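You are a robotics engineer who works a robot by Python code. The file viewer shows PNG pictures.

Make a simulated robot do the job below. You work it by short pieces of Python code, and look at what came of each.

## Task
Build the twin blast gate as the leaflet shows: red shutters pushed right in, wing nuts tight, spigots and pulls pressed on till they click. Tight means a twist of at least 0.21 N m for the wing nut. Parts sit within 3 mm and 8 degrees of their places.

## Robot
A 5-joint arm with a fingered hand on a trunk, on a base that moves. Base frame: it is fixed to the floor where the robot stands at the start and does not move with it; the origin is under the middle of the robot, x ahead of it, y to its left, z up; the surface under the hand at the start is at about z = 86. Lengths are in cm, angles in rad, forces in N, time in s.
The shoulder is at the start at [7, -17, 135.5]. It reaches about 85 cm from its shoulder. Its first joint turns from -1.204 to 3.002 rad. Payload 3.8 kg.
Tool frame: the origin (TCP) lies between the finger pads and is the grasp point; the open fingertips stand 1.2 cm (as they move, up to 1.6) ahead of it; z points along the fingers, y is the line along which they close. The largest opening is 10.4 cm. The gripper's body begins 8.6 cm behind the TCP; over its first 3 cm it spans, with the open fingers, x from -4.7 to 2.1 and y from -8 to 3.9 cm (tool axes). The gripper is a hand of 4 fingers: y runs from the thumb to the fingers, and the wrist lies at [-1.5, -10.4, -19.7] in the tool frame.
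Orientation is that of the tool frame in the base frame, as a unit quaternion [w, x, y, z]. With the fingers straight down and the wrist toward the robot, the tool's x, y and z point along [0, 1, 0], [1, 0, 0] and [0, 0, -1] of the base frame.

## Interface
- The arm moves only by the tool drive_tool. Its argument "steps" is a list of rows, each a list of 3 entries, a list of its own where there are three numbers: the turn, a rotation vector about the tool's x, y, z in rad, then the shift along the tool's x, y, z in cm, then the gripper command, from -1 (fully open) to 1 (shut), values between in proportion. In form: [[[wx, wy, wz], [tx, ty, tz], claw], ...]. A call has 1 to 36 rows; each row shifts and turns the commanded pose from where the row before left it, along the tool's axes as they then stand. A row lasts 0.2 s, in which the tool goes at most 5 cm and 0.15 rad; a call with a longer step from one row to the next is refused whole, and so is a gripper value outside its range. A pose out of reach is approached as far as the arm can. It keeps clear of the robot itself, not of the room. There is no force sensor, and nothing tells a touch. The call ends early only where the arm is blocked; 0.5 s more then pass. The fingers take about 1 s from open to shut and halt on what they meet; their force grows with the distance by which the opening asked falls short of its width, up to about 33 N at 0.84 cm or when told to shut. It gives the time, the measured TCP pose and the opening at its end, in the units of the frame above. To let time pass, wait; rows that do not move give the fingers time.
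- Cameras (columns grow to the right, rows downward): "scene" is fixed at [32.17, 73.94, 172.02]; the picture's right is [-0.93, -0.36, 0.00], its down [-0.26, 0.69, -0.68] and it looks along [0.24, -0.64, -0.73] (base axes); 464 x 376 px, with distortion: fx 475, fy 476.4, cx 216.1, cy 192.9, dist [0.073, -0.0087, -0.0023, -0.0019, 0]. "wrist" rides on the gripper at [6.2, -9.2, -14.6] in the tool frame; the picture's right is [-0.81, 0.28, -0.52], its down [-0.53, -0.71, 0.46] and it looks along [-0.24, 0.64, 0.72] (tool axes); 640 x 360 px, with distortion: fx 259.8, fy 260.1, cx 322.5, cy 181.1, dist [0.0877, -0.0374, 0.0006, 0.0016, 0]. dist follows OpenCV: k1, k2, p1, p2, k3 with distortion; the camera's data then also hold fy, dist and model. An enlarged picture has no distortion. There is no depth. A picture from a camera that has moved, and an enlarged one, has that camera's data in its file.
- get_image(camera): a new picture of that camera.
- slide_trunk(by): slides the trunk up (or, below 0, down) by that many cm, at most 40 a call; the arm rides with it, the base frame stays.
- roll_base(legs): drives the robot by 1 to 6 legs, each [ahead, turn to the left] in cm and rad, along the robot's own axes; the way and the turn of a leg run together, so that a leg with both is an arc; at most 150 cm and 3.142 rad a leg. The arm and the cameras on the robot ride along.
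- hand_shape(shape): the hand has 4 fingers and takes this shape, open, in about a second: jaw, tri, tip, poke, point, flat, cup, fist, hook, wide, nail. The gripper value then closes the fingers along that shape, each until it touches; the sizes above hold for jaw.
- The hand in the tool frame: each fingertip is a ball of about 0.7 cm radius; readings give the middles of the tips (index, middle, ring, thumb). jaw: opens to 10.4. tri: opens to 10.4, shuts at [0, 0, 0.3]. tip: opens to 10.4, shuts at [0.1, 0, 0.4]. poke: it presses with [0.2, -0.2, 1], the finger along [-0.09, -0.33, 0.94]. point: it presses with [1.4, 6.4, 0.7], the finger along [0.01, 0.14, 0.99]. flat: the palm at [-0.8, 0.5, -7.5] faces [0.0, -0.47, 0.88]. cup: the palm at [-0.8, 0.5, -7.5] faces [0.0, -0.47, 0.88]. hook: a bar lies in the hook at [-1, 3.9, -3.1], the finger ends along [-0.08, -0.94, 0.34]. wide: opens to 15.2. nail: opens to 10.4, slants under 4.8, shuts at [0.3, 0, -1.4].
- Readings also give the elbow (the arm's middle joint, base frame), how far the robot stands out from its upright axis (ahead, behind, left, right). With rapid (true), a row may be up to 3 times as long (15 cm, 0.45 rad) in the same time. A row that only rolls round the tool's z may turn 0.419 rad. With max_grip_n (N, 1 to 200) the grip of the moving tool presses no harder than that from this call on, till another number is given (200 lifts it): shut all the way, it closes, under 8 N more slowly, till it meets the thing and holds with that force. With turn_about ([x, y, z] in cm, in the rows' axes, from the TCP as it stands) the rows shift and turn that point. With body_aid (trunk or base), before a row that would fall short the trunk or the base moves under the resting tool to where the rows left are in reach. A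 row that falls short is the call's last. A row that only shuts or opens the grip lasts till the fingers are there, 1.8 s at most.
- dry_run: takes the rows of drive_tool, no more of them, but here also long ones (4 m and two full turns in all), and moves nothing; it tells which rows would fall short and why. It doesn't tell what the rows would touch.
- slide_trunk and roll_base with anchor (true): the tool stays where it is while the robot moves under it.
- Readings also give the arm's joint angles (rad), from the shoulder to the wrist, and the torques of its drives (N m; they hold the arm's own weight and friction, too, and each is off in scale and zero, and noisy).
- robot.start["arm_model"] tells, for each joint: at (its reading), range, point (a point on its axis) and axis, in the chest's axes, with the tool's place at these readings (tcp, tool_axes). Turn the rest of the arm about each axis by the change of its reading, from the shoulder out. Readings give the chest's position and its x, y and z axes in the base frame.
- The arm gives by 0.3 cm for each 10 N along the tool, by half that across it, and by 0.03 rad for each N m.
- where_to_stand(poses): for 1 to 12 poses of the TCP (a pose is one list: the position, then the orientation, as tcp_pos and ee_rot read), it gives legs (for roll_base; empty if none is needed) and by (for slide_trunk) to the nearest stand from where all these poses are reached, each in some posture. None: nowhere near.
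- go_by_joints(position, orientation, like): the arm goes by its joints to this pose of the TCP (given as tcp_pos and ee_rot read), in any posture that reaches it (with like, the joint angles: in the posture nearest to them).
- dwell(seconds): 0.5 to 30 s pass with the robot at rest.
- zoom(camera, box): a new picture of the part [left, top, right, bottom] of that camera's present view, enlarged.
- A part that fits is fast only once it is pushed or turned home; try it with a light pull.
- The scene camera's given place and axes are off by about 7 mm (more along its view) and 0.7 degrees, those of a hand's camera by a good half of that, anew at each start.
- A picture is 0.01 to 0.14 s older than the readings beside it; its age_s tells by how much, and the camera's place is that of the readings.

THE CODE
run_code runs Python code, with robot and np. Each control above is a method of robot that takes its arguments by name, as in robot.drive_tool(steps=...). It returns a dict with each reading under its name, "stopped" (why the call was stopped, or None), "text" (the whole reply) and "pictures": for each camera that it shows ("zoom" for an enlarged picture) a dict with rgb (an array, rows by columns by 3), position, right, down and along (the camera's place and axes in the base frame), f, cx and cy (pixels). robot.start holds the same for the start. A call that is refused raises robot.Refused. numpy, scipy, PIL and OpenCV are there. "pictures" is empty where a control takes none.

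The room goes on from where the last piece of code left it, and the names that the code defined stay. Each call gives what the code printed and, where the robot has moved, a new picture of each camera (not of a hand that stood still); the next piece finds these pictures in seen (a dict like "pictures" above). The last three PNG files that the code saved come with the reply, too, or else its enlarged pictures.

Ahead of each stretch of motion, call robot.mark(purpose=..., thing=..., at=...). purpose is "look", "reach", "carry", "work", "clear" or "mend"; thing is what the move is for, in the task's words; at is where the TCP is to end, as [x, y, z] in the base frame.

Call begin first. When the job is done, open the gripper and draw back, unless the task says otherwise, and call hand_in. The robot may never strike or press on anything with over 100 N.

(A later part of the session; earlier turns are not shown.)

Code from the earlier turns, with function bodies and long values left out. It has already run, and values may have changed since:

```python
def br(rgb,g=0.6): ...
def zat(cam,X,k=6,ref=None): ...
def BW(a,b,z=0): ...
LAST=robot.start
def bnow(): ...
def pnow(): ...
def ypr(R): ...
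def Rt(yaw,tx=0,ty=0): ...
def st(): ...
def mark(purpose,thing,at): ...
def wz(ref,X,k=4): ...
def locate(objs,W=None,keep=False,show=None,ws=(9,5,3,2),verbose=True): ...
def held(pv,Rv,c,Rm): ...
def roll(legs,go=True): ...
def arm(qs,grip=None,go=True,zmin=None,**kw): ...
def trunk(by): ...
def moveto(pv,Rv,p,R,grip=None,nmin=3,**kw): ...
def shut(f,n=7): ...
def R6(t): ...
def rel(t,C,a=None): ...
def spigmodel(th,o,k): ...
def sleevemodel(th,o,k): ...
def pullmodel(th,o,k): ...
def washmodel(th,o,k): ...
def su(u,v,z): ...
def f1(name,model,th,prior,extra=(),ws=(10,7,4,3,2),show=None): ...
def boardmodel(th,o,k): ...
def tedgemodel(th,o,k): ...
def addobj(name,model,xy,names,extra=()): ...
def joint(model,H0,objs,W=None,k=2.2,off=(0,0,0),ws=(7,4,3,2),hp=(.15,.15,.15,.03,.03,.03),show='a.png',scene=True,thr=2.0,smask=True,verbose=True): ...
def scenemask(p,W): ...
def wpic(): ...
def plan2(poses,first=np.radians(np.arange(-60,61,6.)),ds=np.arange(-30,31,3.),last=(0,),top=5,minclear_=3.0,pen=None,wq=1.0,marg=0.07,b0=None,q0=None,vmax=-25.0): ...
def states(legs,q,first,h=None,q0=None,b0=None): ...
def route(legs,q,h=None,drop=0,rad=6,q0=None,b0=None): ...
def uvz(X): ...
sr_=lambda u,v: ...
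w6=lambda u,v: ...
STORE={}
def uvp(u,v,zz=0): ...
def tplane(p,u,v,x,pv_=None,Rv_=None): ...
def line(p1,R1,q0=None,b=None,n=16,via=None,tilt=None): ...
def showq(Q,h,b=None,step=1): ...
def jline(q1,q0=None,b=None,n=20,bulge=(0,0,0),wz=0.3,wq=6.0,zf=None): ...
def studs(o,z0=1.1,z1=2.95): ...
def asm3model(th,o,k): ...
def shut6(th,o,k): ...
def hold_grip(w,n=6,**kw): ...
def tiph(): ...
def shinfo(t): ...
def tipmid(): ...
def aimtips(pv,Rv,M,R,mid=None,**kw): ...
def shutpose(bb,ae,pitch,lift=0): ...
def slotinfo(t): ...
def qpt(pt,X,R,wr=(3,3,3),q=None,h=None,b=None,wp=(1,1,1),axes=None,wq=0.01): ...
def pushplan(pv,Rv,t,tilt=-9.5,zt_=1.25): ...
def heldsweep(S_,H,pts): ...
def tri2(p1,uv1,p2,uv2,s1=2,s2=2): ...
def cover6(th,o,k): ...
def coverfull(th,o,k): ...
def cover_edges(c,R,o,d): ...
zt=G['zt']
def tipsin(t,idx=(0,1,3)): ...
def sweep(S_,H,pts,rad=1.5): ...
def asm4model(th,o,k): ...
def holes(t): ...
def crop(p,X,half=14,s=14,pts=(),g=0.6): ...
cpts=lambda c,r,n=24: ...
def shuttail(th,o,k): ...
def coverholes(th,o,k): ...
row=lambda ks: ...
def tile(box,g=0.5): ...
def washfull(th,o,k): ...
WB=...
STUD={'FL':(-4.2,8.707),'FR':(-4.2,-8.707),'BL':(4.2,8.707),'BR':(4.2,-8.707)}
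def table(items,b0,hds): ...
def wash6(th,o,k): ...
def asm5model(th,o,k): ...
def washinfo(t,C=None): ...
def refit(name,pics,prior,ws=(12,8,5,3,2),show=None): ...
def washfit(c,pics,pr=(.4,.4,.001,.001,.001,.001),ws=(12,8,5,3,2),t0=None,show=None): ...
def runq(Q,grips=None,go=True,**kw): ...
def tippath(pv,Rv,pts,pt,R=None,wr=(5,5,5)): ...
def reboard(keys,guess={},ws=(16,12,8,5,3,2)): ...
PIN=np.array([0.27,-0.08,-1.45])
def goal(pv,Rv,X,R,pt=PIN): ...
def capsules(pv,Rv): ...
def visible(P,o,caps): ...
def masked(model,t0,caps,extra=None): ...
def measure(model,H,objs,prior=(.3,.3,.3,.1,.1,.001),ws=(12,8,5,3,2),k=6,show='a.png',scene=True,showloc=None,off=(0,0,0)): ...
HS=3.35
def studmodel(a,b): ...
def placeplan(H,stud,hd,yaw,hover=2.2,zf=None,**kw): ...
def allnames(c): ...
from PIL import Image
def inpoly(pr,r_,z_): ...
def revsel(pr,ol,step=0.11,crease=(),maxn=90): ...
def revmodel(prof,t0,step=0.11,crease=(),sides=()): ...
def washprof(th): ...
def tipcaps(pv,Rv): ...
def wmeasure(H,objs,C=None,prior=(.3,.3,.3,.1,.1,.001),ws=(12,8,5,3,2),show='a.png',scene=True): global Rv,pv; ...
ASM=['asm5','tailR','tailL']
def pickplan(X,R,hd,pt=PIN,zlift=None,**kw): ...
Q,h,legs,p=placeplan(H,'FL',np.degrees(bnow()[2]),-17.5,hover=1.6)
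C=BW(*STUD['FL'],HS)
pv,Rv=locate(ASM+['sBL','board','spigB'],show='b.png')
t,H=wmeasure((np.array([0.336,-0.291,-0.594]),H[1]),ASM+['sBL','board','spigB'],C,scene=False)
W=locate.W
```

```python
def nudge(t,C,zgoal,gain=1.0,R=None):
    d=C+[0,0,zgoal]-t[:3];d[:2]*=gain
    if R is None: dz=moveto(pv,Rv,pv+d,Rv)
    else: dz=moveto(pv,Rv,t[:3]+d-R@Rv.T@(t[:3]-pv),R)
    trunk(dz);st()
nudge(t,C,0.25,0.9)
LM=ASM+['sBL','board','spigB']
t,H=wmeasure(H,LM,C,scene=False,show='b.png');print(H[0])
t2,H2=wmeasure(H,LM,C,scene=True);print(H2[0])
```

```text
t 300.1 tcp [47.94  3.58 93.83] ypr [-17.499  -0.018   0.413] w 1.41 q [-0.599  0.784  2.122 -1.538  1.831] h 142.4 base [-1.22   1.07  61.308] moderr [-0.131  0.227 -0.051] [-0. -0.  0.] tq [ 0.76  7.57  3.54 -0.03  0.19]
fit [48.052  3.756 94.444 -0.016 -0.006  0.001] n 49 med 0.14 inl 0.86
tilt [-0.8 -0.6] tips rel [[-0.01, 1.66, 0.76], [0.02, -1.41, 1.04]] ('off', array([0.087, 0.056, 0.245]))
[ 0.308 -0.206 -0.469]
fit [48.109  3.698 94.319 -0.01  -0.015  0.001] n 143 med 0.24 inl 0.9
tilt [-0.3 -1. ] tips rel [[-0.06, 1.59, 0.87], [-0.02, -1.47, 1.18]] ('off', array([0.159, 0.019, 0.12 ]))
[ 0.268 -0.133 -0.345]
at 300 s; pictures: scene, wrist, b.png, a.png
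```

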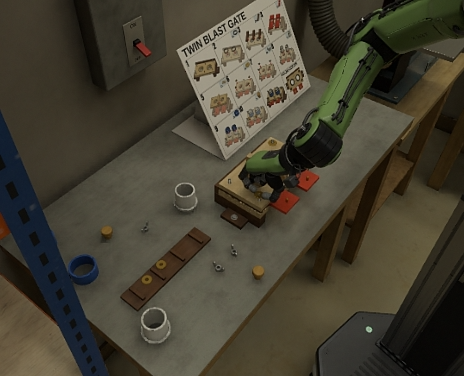

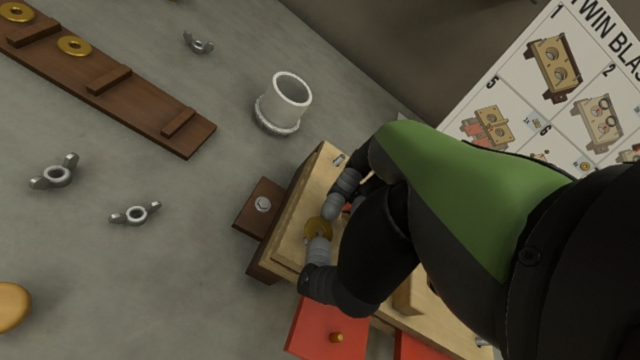

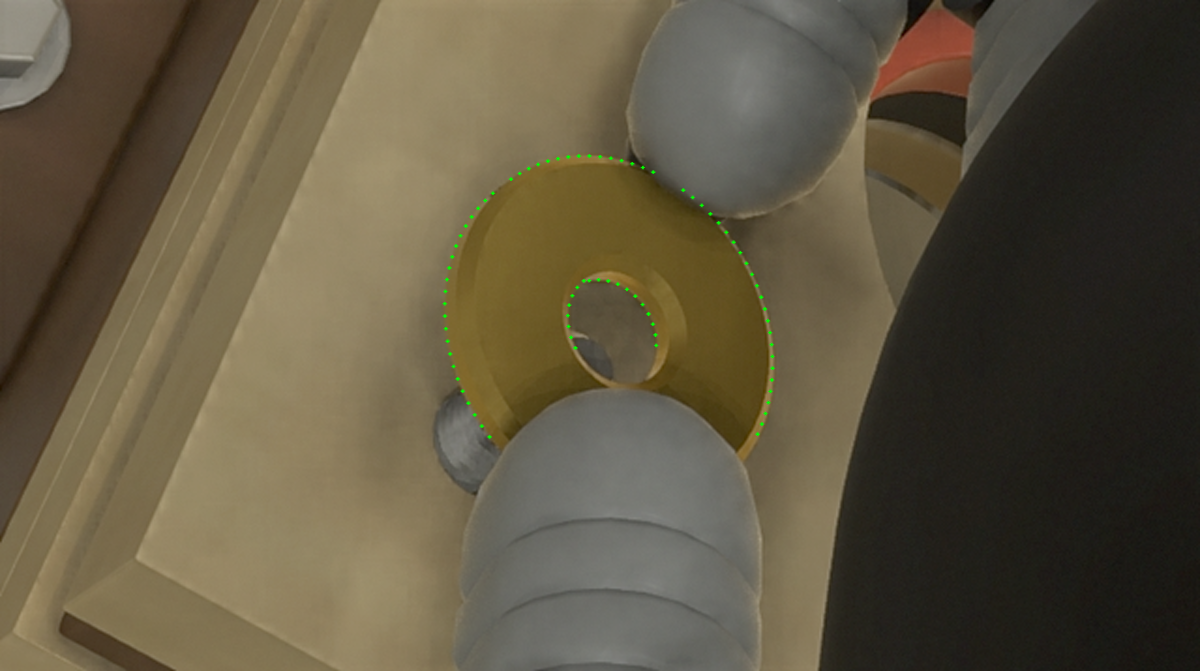

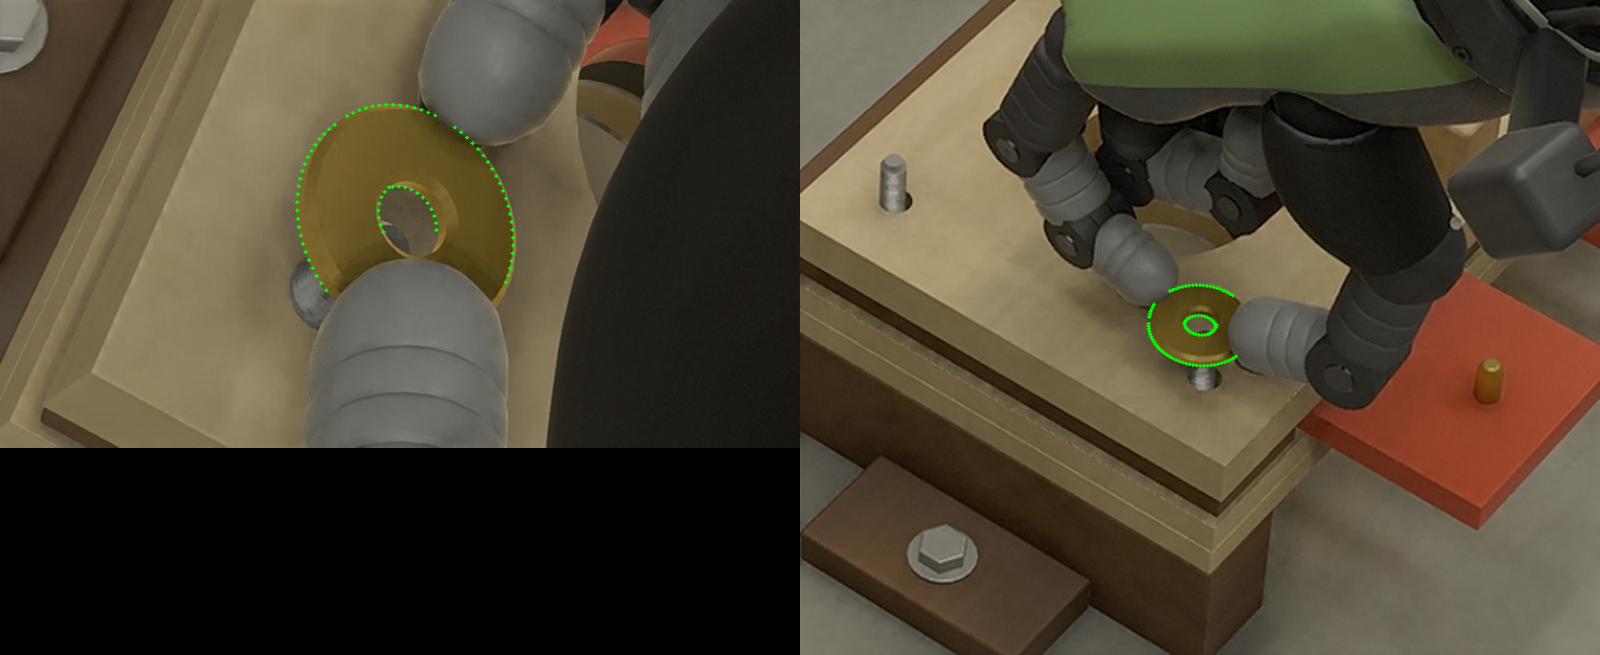

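```python
tm_=(t+t2)/2
nudge(tm_,C,-0.15,0.8)
t,H=wmeasure(H,LM,C,scene=False,show='b.png');print(H[0])
t2,H2=wmeasure(H,LM,C,scene=True);print(H2[0])
```

```text
t 301.6 tcp [47.9   3.39 93.49] ypr [-17.498   0.074   0.481] w 1.34 q [-0.602  0.784  2.128 -1.541  1.833] h 142.04 base [-1.24   1.13  61.308] moderr [ 0.007 -0.02  -0.105] [ 0.001 -0.    -0.   ] tq [-0.09  8.54  3.92 -0.11  0.23]
fit [47.914  3.706 94.039 -0.017  0.045  0.001] n 55 med 0.18 inl 0.85
tilt [-1.7  2.2] tips rel [[-0.06, 1.6, 0.88], [0.17, -1.44, 1.03]] ('off', array([-0.029, -0.034, -0.16 ]))
[ 0.243 -0.19  -0.423]
fit [47.963  3.655 93.937 -0.017  0.045  0.001] n 149 med 0.21 inl 0.93
tilt [-1.7  2.1] tips rel [[-0.09, 1.54, 0.98], [0.14, -1.51, 1.14]] ('off', array([ 0.033, -0.067, -0.261]))
[ 0.208 -0.126 -0.321]
at 302 s; pictures: scene, wrist, b.png, a.png
```

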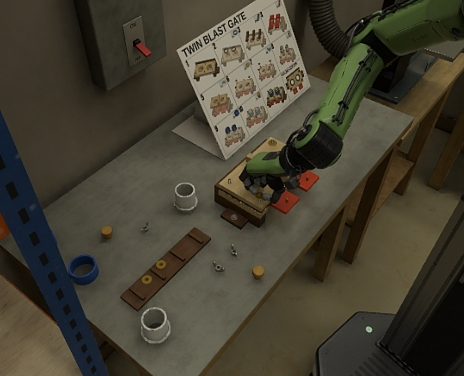

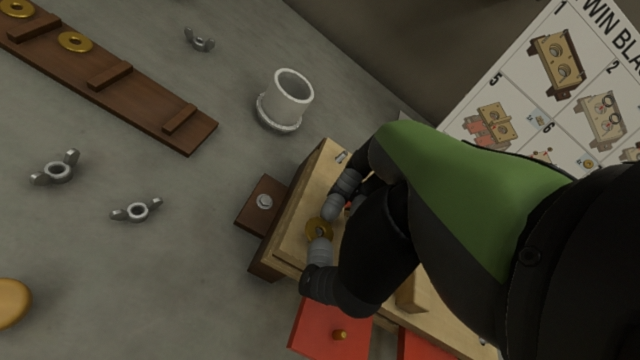

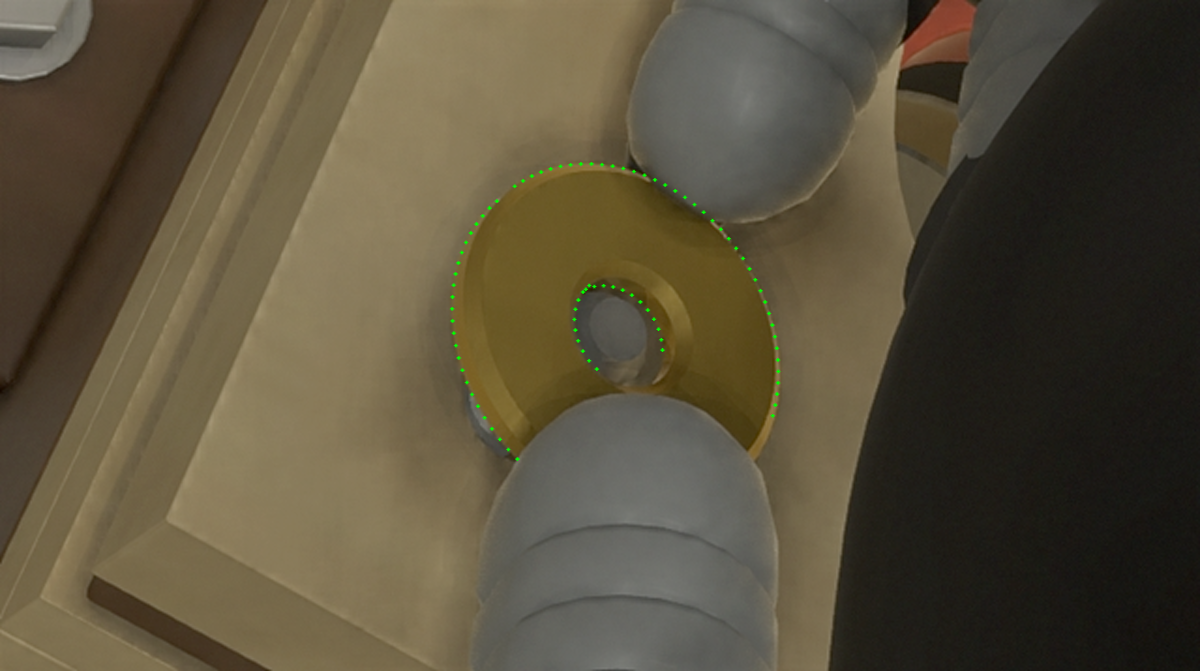

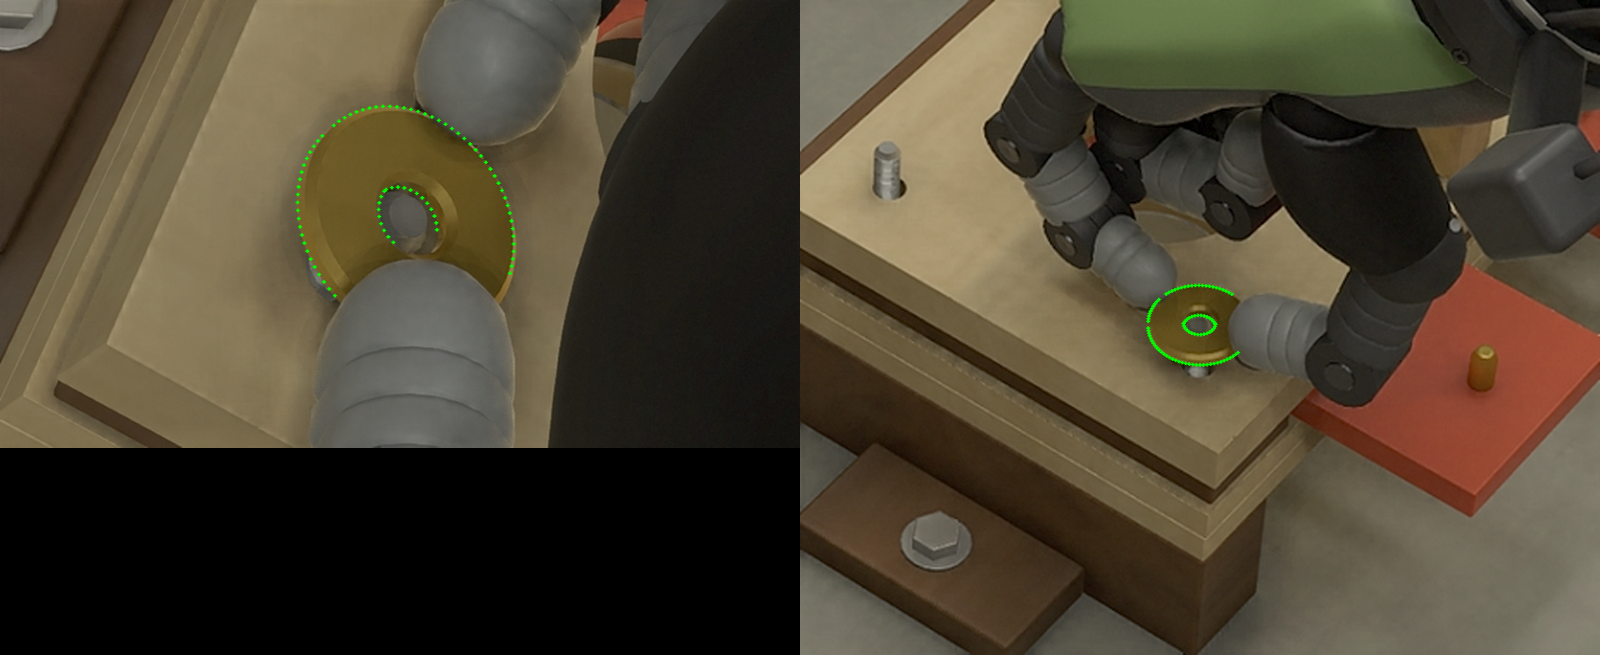

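```python
trunk(-0.9);st()
t,H=wmeasure(H,LM,C,scene=True);print(H[0])
```

```text
t 302.4 tcp [47.95  3.43 92.69] ypr [-17.406   0.074   0.481] w 1.37 q [-0.602  0.784  2.126 -1.539  1.833] h 141.18 base [-1.24   1.11  61.308] moderr [ 0.026  0.058 -0.001] [ 0.001 -0.     0.002] tq [ 0.1   8.2   3.59 -0.02  0.22]
fit [47.988  3.642 93.023 -0.024  0.028  0.001] n 147 med 0.22 inl 0.82
tilt [-1.8  1.1] tips rel [[-0.08, 1.56, 0.96], [0.15, -1.49, 1.17]] ('off', array([ 0.061, -0.072, -1.176]))
[ 0.222 -0.131 -0.312]
at 302 s; pictures: scene, wrist, a.png
```

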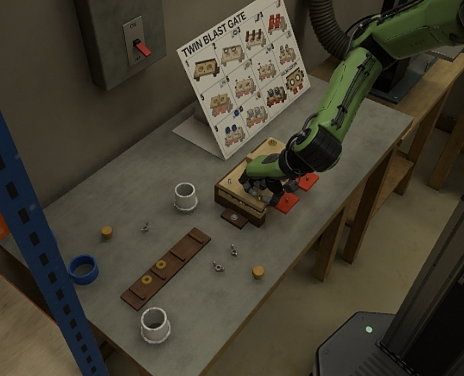

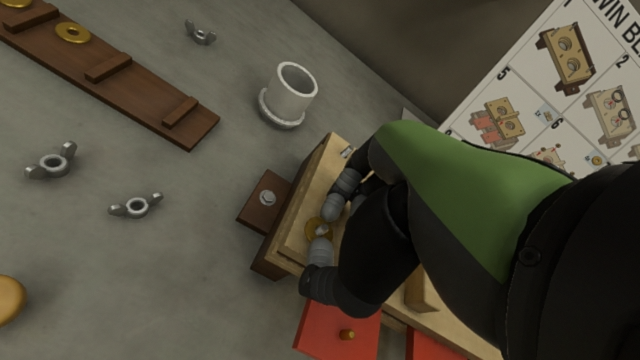

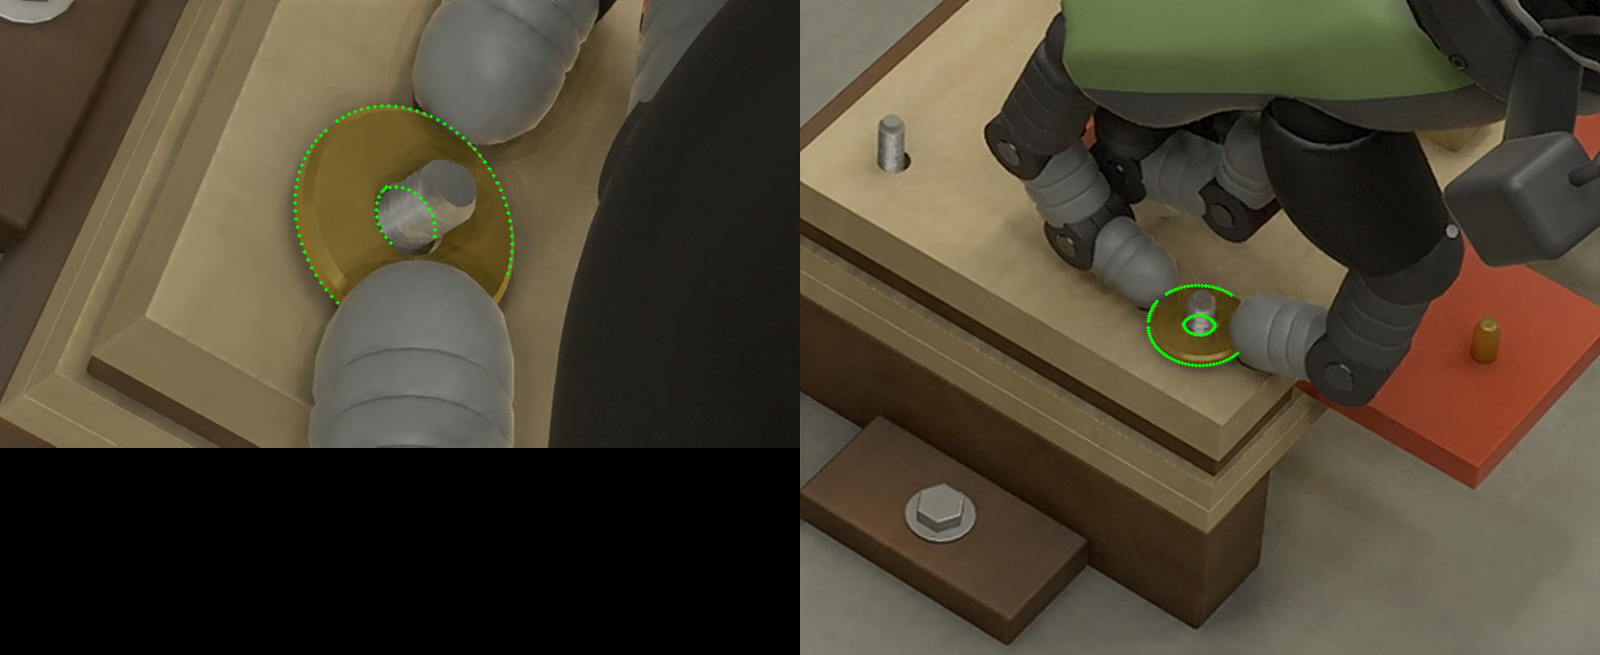

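```python
mark('clear','washer',pnow()+[0,0,4])
hold_grip(3.3,4);st();print(np.array(LAST['fingertips']).round(2))
reboard(['w3','w4'])
Rw=Rt(-17.5,-0.5)
for hd in (70,71,72): Q,h,legs,p=pickplan(WB['w3']+[0,0,3.3],Rw,hd,zlift=3,zf=lambda s:s**2)
```

```text
t 304.2 tcp [47.94  3.43 92.68] ypr [-17.406   0.074   0.481] w 3.35 q [-0.602  0.784  2.126 -1.538  1.833] h 141.19 base [-1.25   1.11  61.308] moderr [ 0.025  0.035 -0.019] [-0.    -0.     0.001] tq [ 0.26  8.11  3.75 -0.09  0.24]
[[ 0.2   2.41 -1.43]
 [-0.91 -0.45 -4.69]
 [-2.56 -0.58 -5.54]
 [ 0.19 -2.48 -1.49]]
fit [61.819 23.058 85.881  1.254 11.48   2.481  0.742] n 311 med 0.08 inl 1.0
board moved [ 0.   -0.02] -0.07
w3 [43.7  21.14] [ 0.02 -0.   -0.  ]
w4 [48.27 20.85] [ 0.  0. -0.]
roll first q [ 0.11  0.66  1.39 -1.46  1.47] h 137.7 (now 141.2) [1.2 4.6] (np.float64(13.554897384693163), 'upright') {'table': 9.1, 'wall': 32.3, 'leaflet': 18.5, 'asm': 1.3} zend 95.0
arm first q [ 0.11  0.66  1.39 -1.46  1.47] h 137.7 (now 141.2) [1.2 4.6] (np.float64(13.554897384693163), 'upright') {'table': 9.1, 'wall': 26.7, 'leaflet': 15.0, 'asm': 0.5, 'spigB': 3.9} zend 95.0
roll first q [ 0.1   0.66  1.35 -1.41  1.49] h 139.1 (now 141.2) [1.1 4.6] (np.float64(13.555071328983786), 'upright') {'table': 8.1, 'wall': 32.3, 'leaflet': 18.5, 'asm': 1.3} zend 93.5
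arm first q [ 0.1   0.66  1.35 -1.41  1.49] h 139.1 (now 141.2) [1.1 4.6] (np.float64(13.555071328983786), 'upright') {'table': 8.1, 'wall': 26.1, 'leaflet': 14.6, 'asm': -0.0, 'spigB': 2.7} zend 93.5
roll first q [ 0.08  0.66  1.31 -1.37  1.51] h 140.5 (now 141.2) [1.1 4.6] (np.float64(13.555762054620075), 'upright') {'table': 6.7, 'wall': 32.3, 'leaflet': 18.5, 'asm': 1.3, 'pull2': 7.1} zend 92.1
arm first q [ 0.08  0.66  1.31 -1.37  1.51] h 140.5 (now 141.2) [1.1 4.6] (np.float64(13.555762054620075), 'upright') {'table': 6.7, 'wall': 25.6, 'leaflet': 14.3, 'asm': -0.4, 'spigB': 1.3} zend 92.1
at 304 s; pictures: scene, wrist, c.png
```

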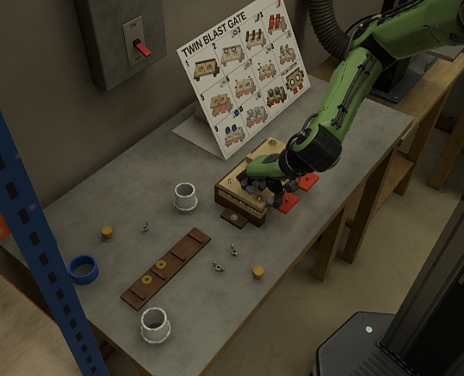

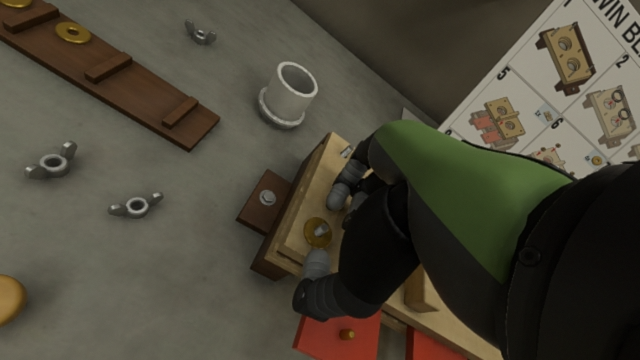

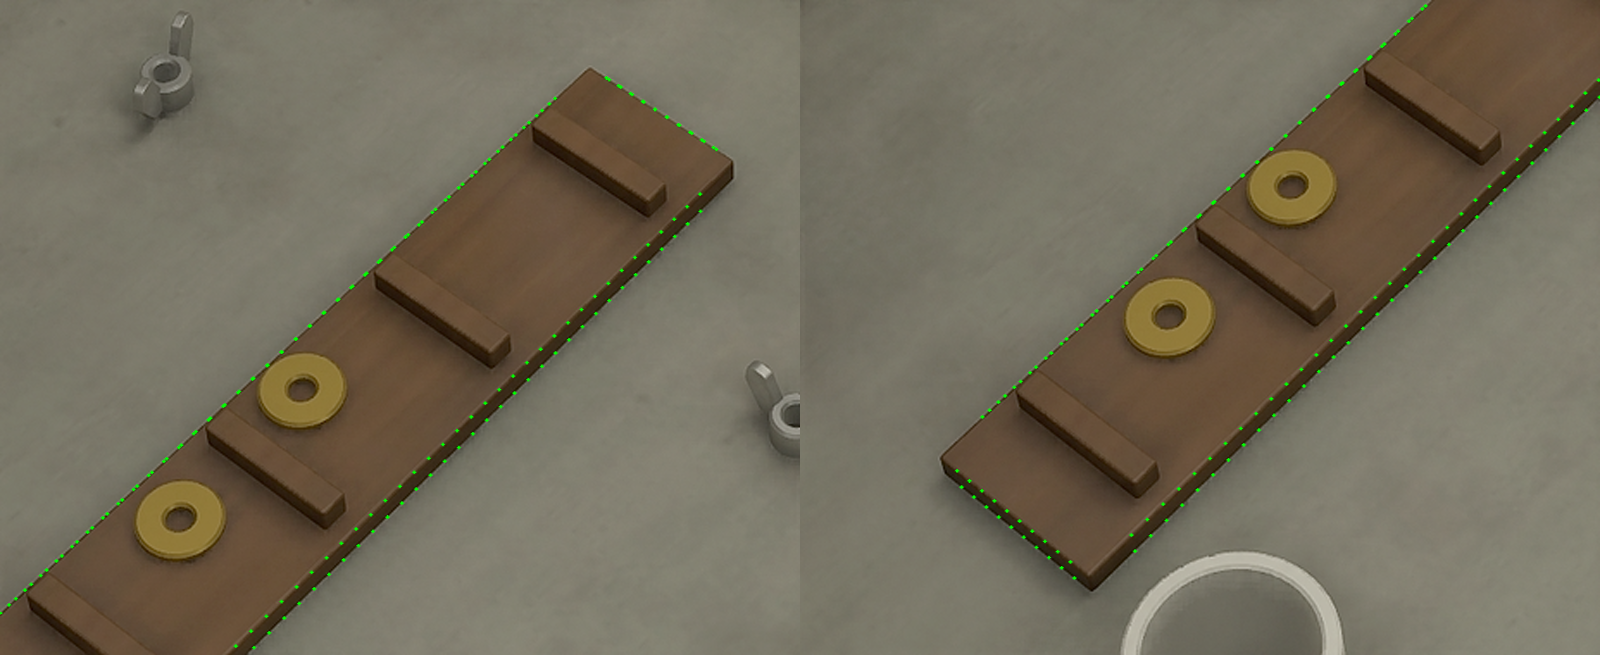

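```python
trunk(3)
mark('reach','washer',WB['w3']+[0,0,0.92]-Rw@PIN)
Q,h,legs,p=pickplan(WB['w3']+[0,0,3.3],Rw,72.5,zf=lambda s:s**2)
roll(legs);arm(Q);st()
pv,Rv=locate(['board','w3','w4'],show='b.png');print(pv+Rv@PIN-WB['w3'],ypr(Rv))
W=locate.W
STORE['slv2h']=wz(W,np.r_[87,27,zt+1],4);STORE['slv1h']=wz(W,np.r_[77.6,30.7,zt+1],3.5);STORE['nut1h']=wz(W,np.r_[71,15.8,zt+0.8],6);STORE['pull1h']=wz(W,np.r_[77.5,20.8,zt+1.2],6)
```

```text
roll first q [ 0.08  0.66  1.29 -1.35  1.52] h 141.2 (now 143.9) [1.  4.6] (np.float64(13.555091745748292), 'upright') {'table': 5.8, 'wall': 32.3, 'leaflet': 18.4, 'asm': 1.1, 'pull2': 6.6} zend 91.2
arm first q [ 0.08  0.66  1.29 -1.35  1.52] h 141.2 (now 143.9) [1.  4.6] (np.float64(13.555091745748292), 'upright') {'table': 5.8, 'wall': 25.3, 'leaflet': 14.2, 'asm': -1.1, 'spigB': 0.3} zend 91.2
t 308.6 tcp [63.12 23.22 91.36] ypr [-17.566  -0.32    0.049] w 3.35 q [ 0.075  0.654  1.29  -1.351  1.525] h 144.05 base [-1.27   1.12  72.518] moderr [ 0.084 -0.018  0.092] [ 0.002  0.001 -0.001] tq [ 6.84 11.55  4.11  0.09  0.3 ]
vis [63.274 23.265 91.328] [-17.601  -0.499  -0.002] adj [-1.331 -0.064 -2.055  0.121  0.048  0.02 ] n [('board', 163), ('w3', 70), ('w4', 73)] med 0.30 inl 0.94
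[0.053 0.02  6.155] [-17.601  -0.499  -0.002]
at 309 s; pictures: scene, wrist, b.png
```

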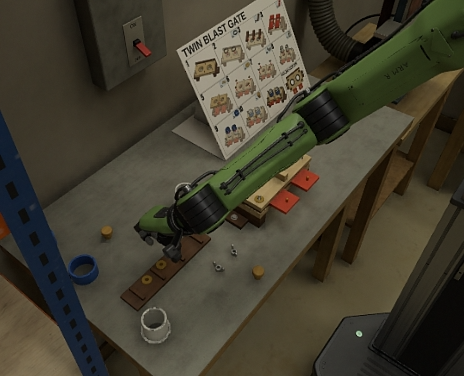

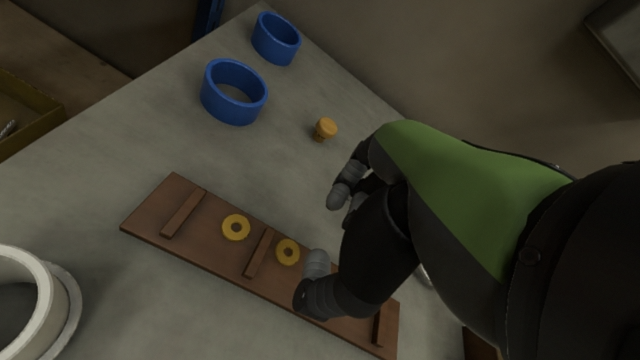

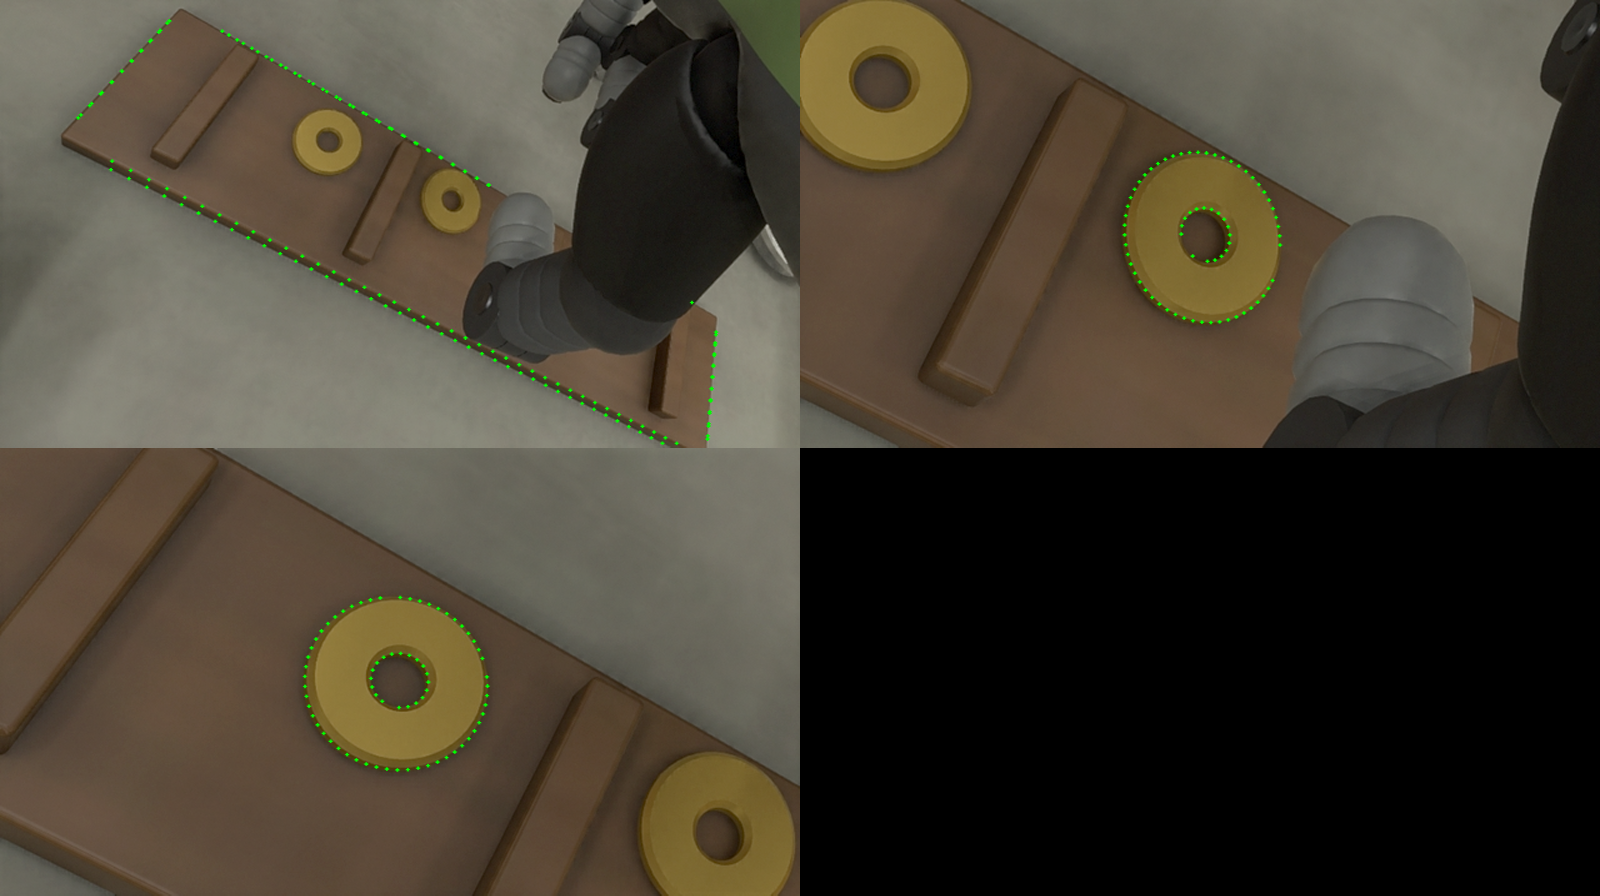

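```python
z1=robot.zoom(camera='wrist',box=[0,50,200,162])['pictures']['zoom']['rgb'];z2=robot.zoom(camera='wrist',box=[0,240,213,360])['pictures']['zoom']['rgb']
import cv2
Image.fromarray(np.clip(np.hstack([z1[:358],z2[:358]])*1.6,0,255).astype('uint8')).save('c.png')
trunk(-(6.155-1.25));st()
pv,Rv=locate(['board','w3','w4'],show='b.png');print(pv+Rv@PIN-WB['w3'],ypr(Rv))
ft=np.array(LAST['fingertips']);print((ft[[0,3]]@Rv.T+pv-WB['w3']).round(2))
```

```text
t 309.8 tcp [63.23 23.34 86.38] ypr [-17.566  -0.32    0.049] w 3.35 q [ 0.077  0.656  1.292 -1.353  1.525] h 138.97 base [-1.27   1.17  72.518] moderr [ 0.084 -0.037  0.007] [ 0.001  0.003 -0.001] tq [ 7.4  10.9   3.63  0.16  0.24]
vis [63.37  23.289 86.474] [-17.631  -0.552   0.004] adj [-1.509  0.279 -1.107 -0.019 -0.088  0.007] n [('board', 154), ('w3', 55), ('w4', 66)] med 0.32 inl 0.89
[0.148 0.045 1.301] [-17.631  -0.552   0.004]
[[ 2.5  -0.78  1.3 ]
 [-2.16  0.7   1.32]]
at 310 s; pictures: scene, wrist, c.png, b.png
```

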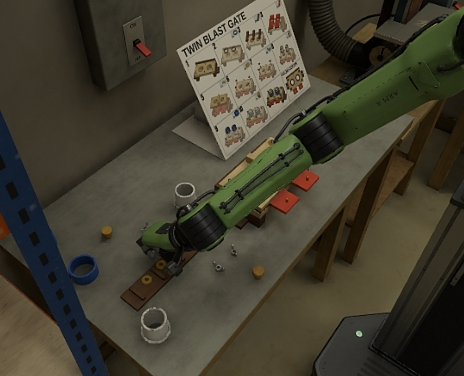

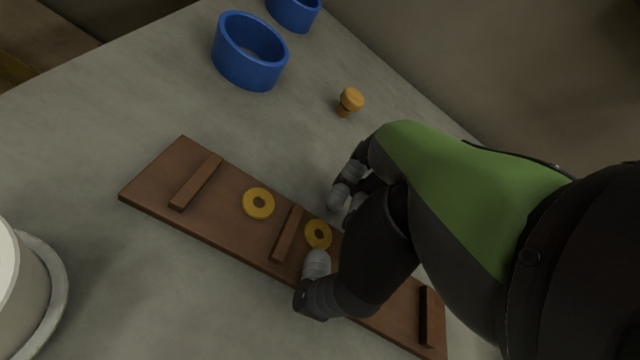

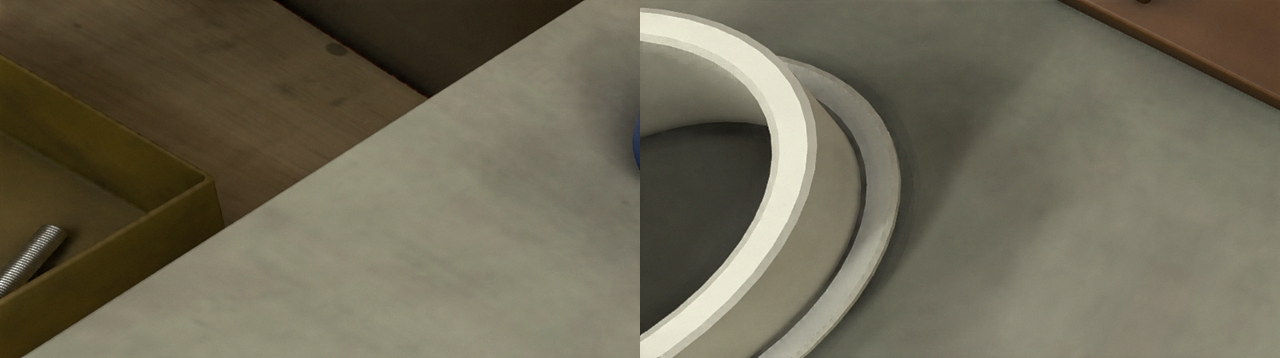

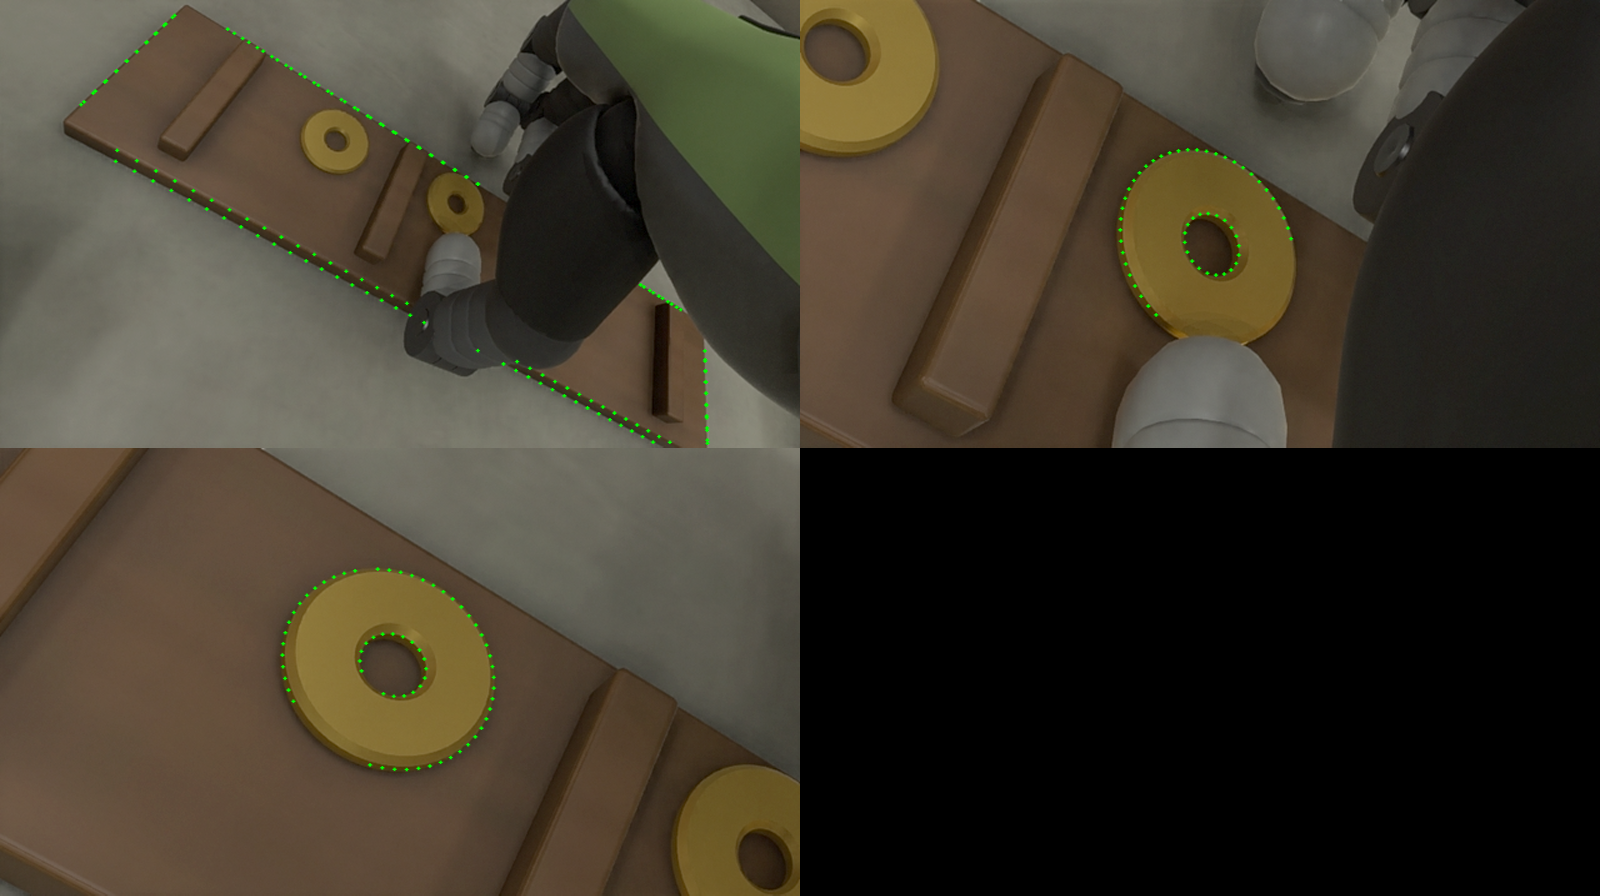

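```python
trunk(-0.42);st()
pv,Rv=locate(['board','w3','w4'],show=None);print(pv+Rv@PIN-WB['w3'],ypr(Rv))
ft=np.array(LAST['fingertips']);print((ft[[0,3]]@Rv.T+pv-WB['w3']).round(2))
wz(locate.W,WB['w3'],6)
```

```text
t 310.4 tcp [63.05 23.28 85.96] ypr [-17.566  -0.32    0.049] w 3.35 q [ 0.077  0.656  1.293 -1.354  1.525] h 138.63 base [-1.29   1.05  72.518] moderr [-0.063  0.01  -0.095] [ 0.001  0.003 -0.001] tq [ 7.48 10.76  3.68  0.05  0.19]
vis [63.256 23.27  86.068] [-17.678  -0.436  -0.077] adj [-0.506 -0.295 -1.473  0.175 -0.018 -0.103] n [('board', 146), ('w3', 54), ('w4', 68)] med 0.33 inl 0.89
[0.038 0.027 0.895] [-17.678  -0.436  -0.077]
[[ 2.39 -0.8   0.89]
 [-2.18  0.61  1.02]]
at 310 s; pictures: scene, wrist, 1401_zoom.png, 1402_zoom.png, 1403_zoom.png
```

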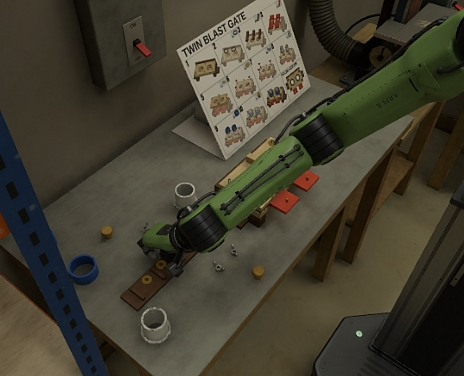

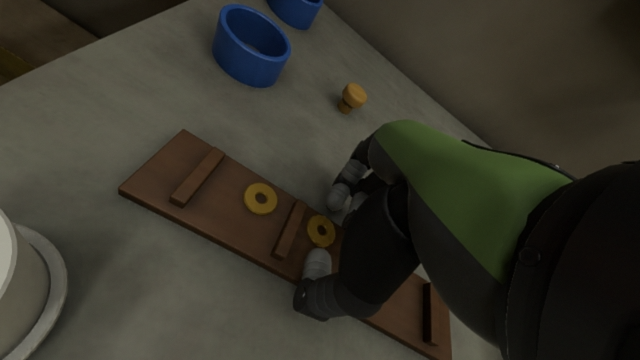

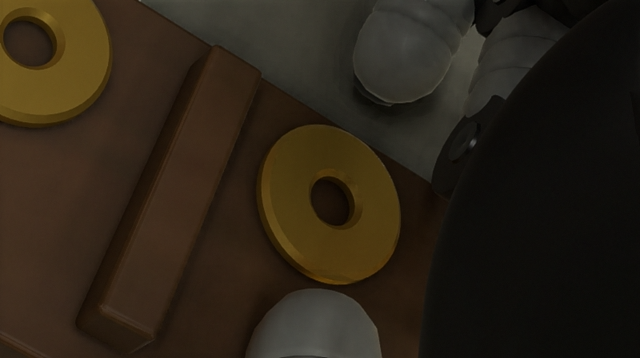

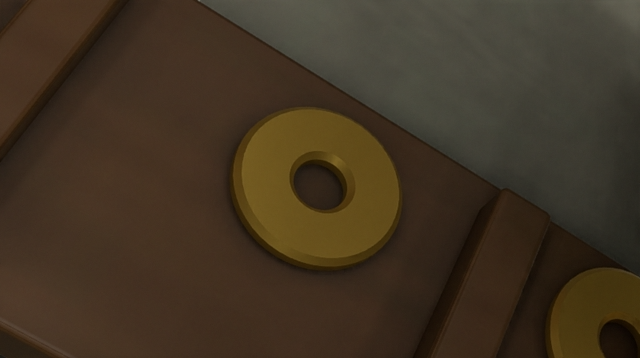

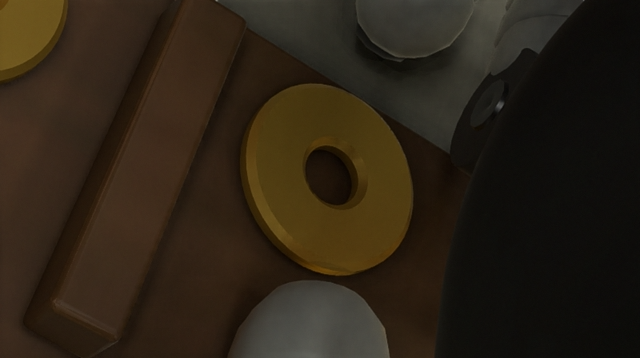

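```python
shut(5,7);st()
t,H=wmeasure(held(pv,Rv,WB['w3']+[0,0,0.05],np.eye(3)),['board','w4'],WB['w3'],scene=False);print(np.array(LAST['fingertips']).round(2),H[0])
```

```text
t 312.8 tcp [63.29 23.45 86.09] ypr [-17.566  -0.32    0.049] w 1.84 q [ 0.079  0.654  1.288 -1.351  1.525] h 138.66 base [-1.27   1.07  72.513] moderr [0.176 0.136 0.125] [0.    0.001 0.001] tq [ 6.71 10.65  3.65 -0.03  0.21]
fit [63.4   23.508 86.734 -0.007 -0.008  0.   ] n 47 med 0.08 inl 0.94
tilt [-0.2 -0.6] tips rel [[-0.11, 1.75, 0.68], [-0.09, -1.44, 0.9]] ('off', array([0.183, 0.037, 0.111]))
[[ 0.36  1.77 -1.39]
 [-0.96 -0.36 -5.4 ]
 [-2.51 -0.69 -6.13]
 [ 0.34 -1.42 -1.6 ]] [ 0.242  0.019 -0.703]
at 313 s; pictures: scene, wrist, a.png
```

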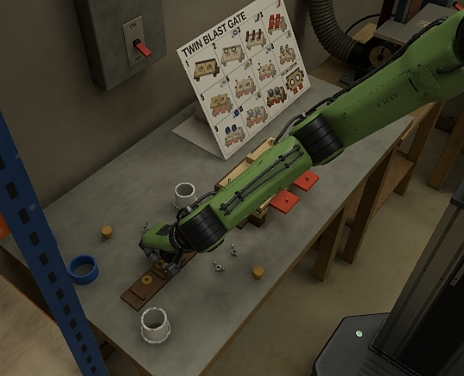

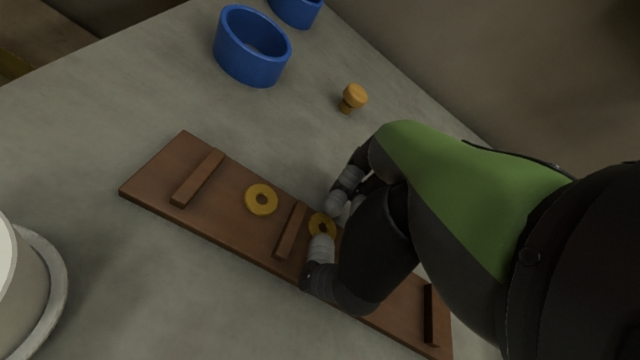

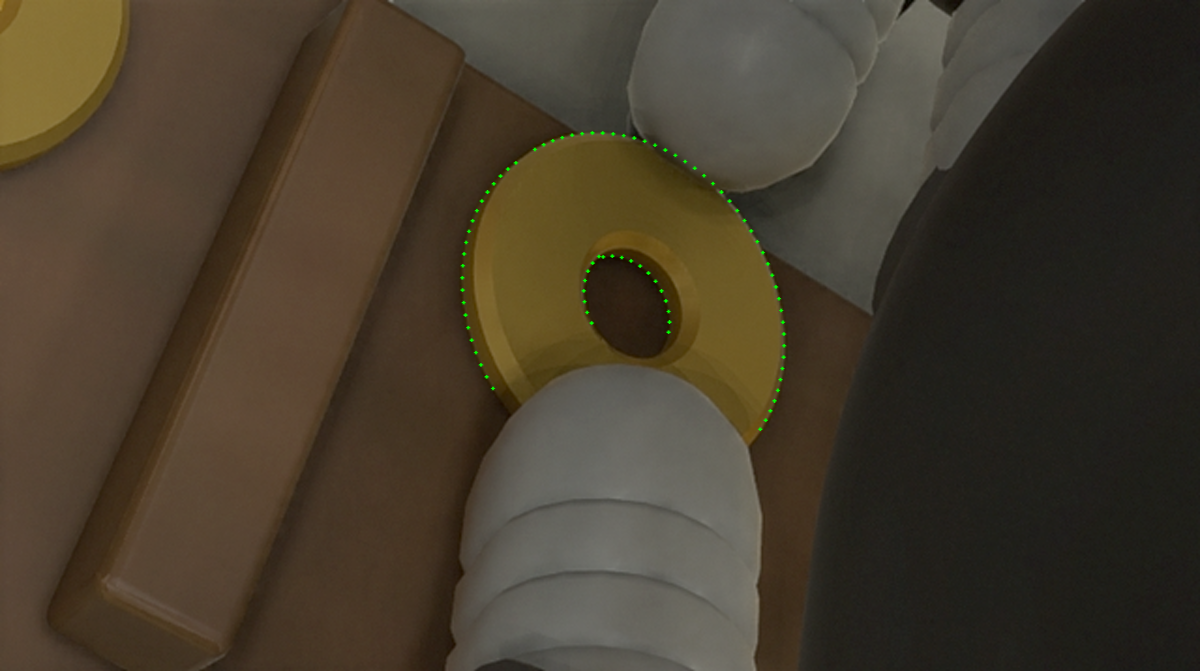

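```python
r=robot.get_image(camera='wrist');print([k for k in r.keys()]);print(r.get('grip_width'),np.round(r.get('fingertips',0),2))
Z=zat('scene',WB['w3'],6);Image.fromarray(br(Z['rgb']) if False else np.clip(Z['rgb']*1.6,0,255).astype('uint8')).resize((1392,1128)).save('b.png')
```

```text
['stopped', 'text', 'taken', 'pictures']
None 0
at 313 s; pictures: b.png
```

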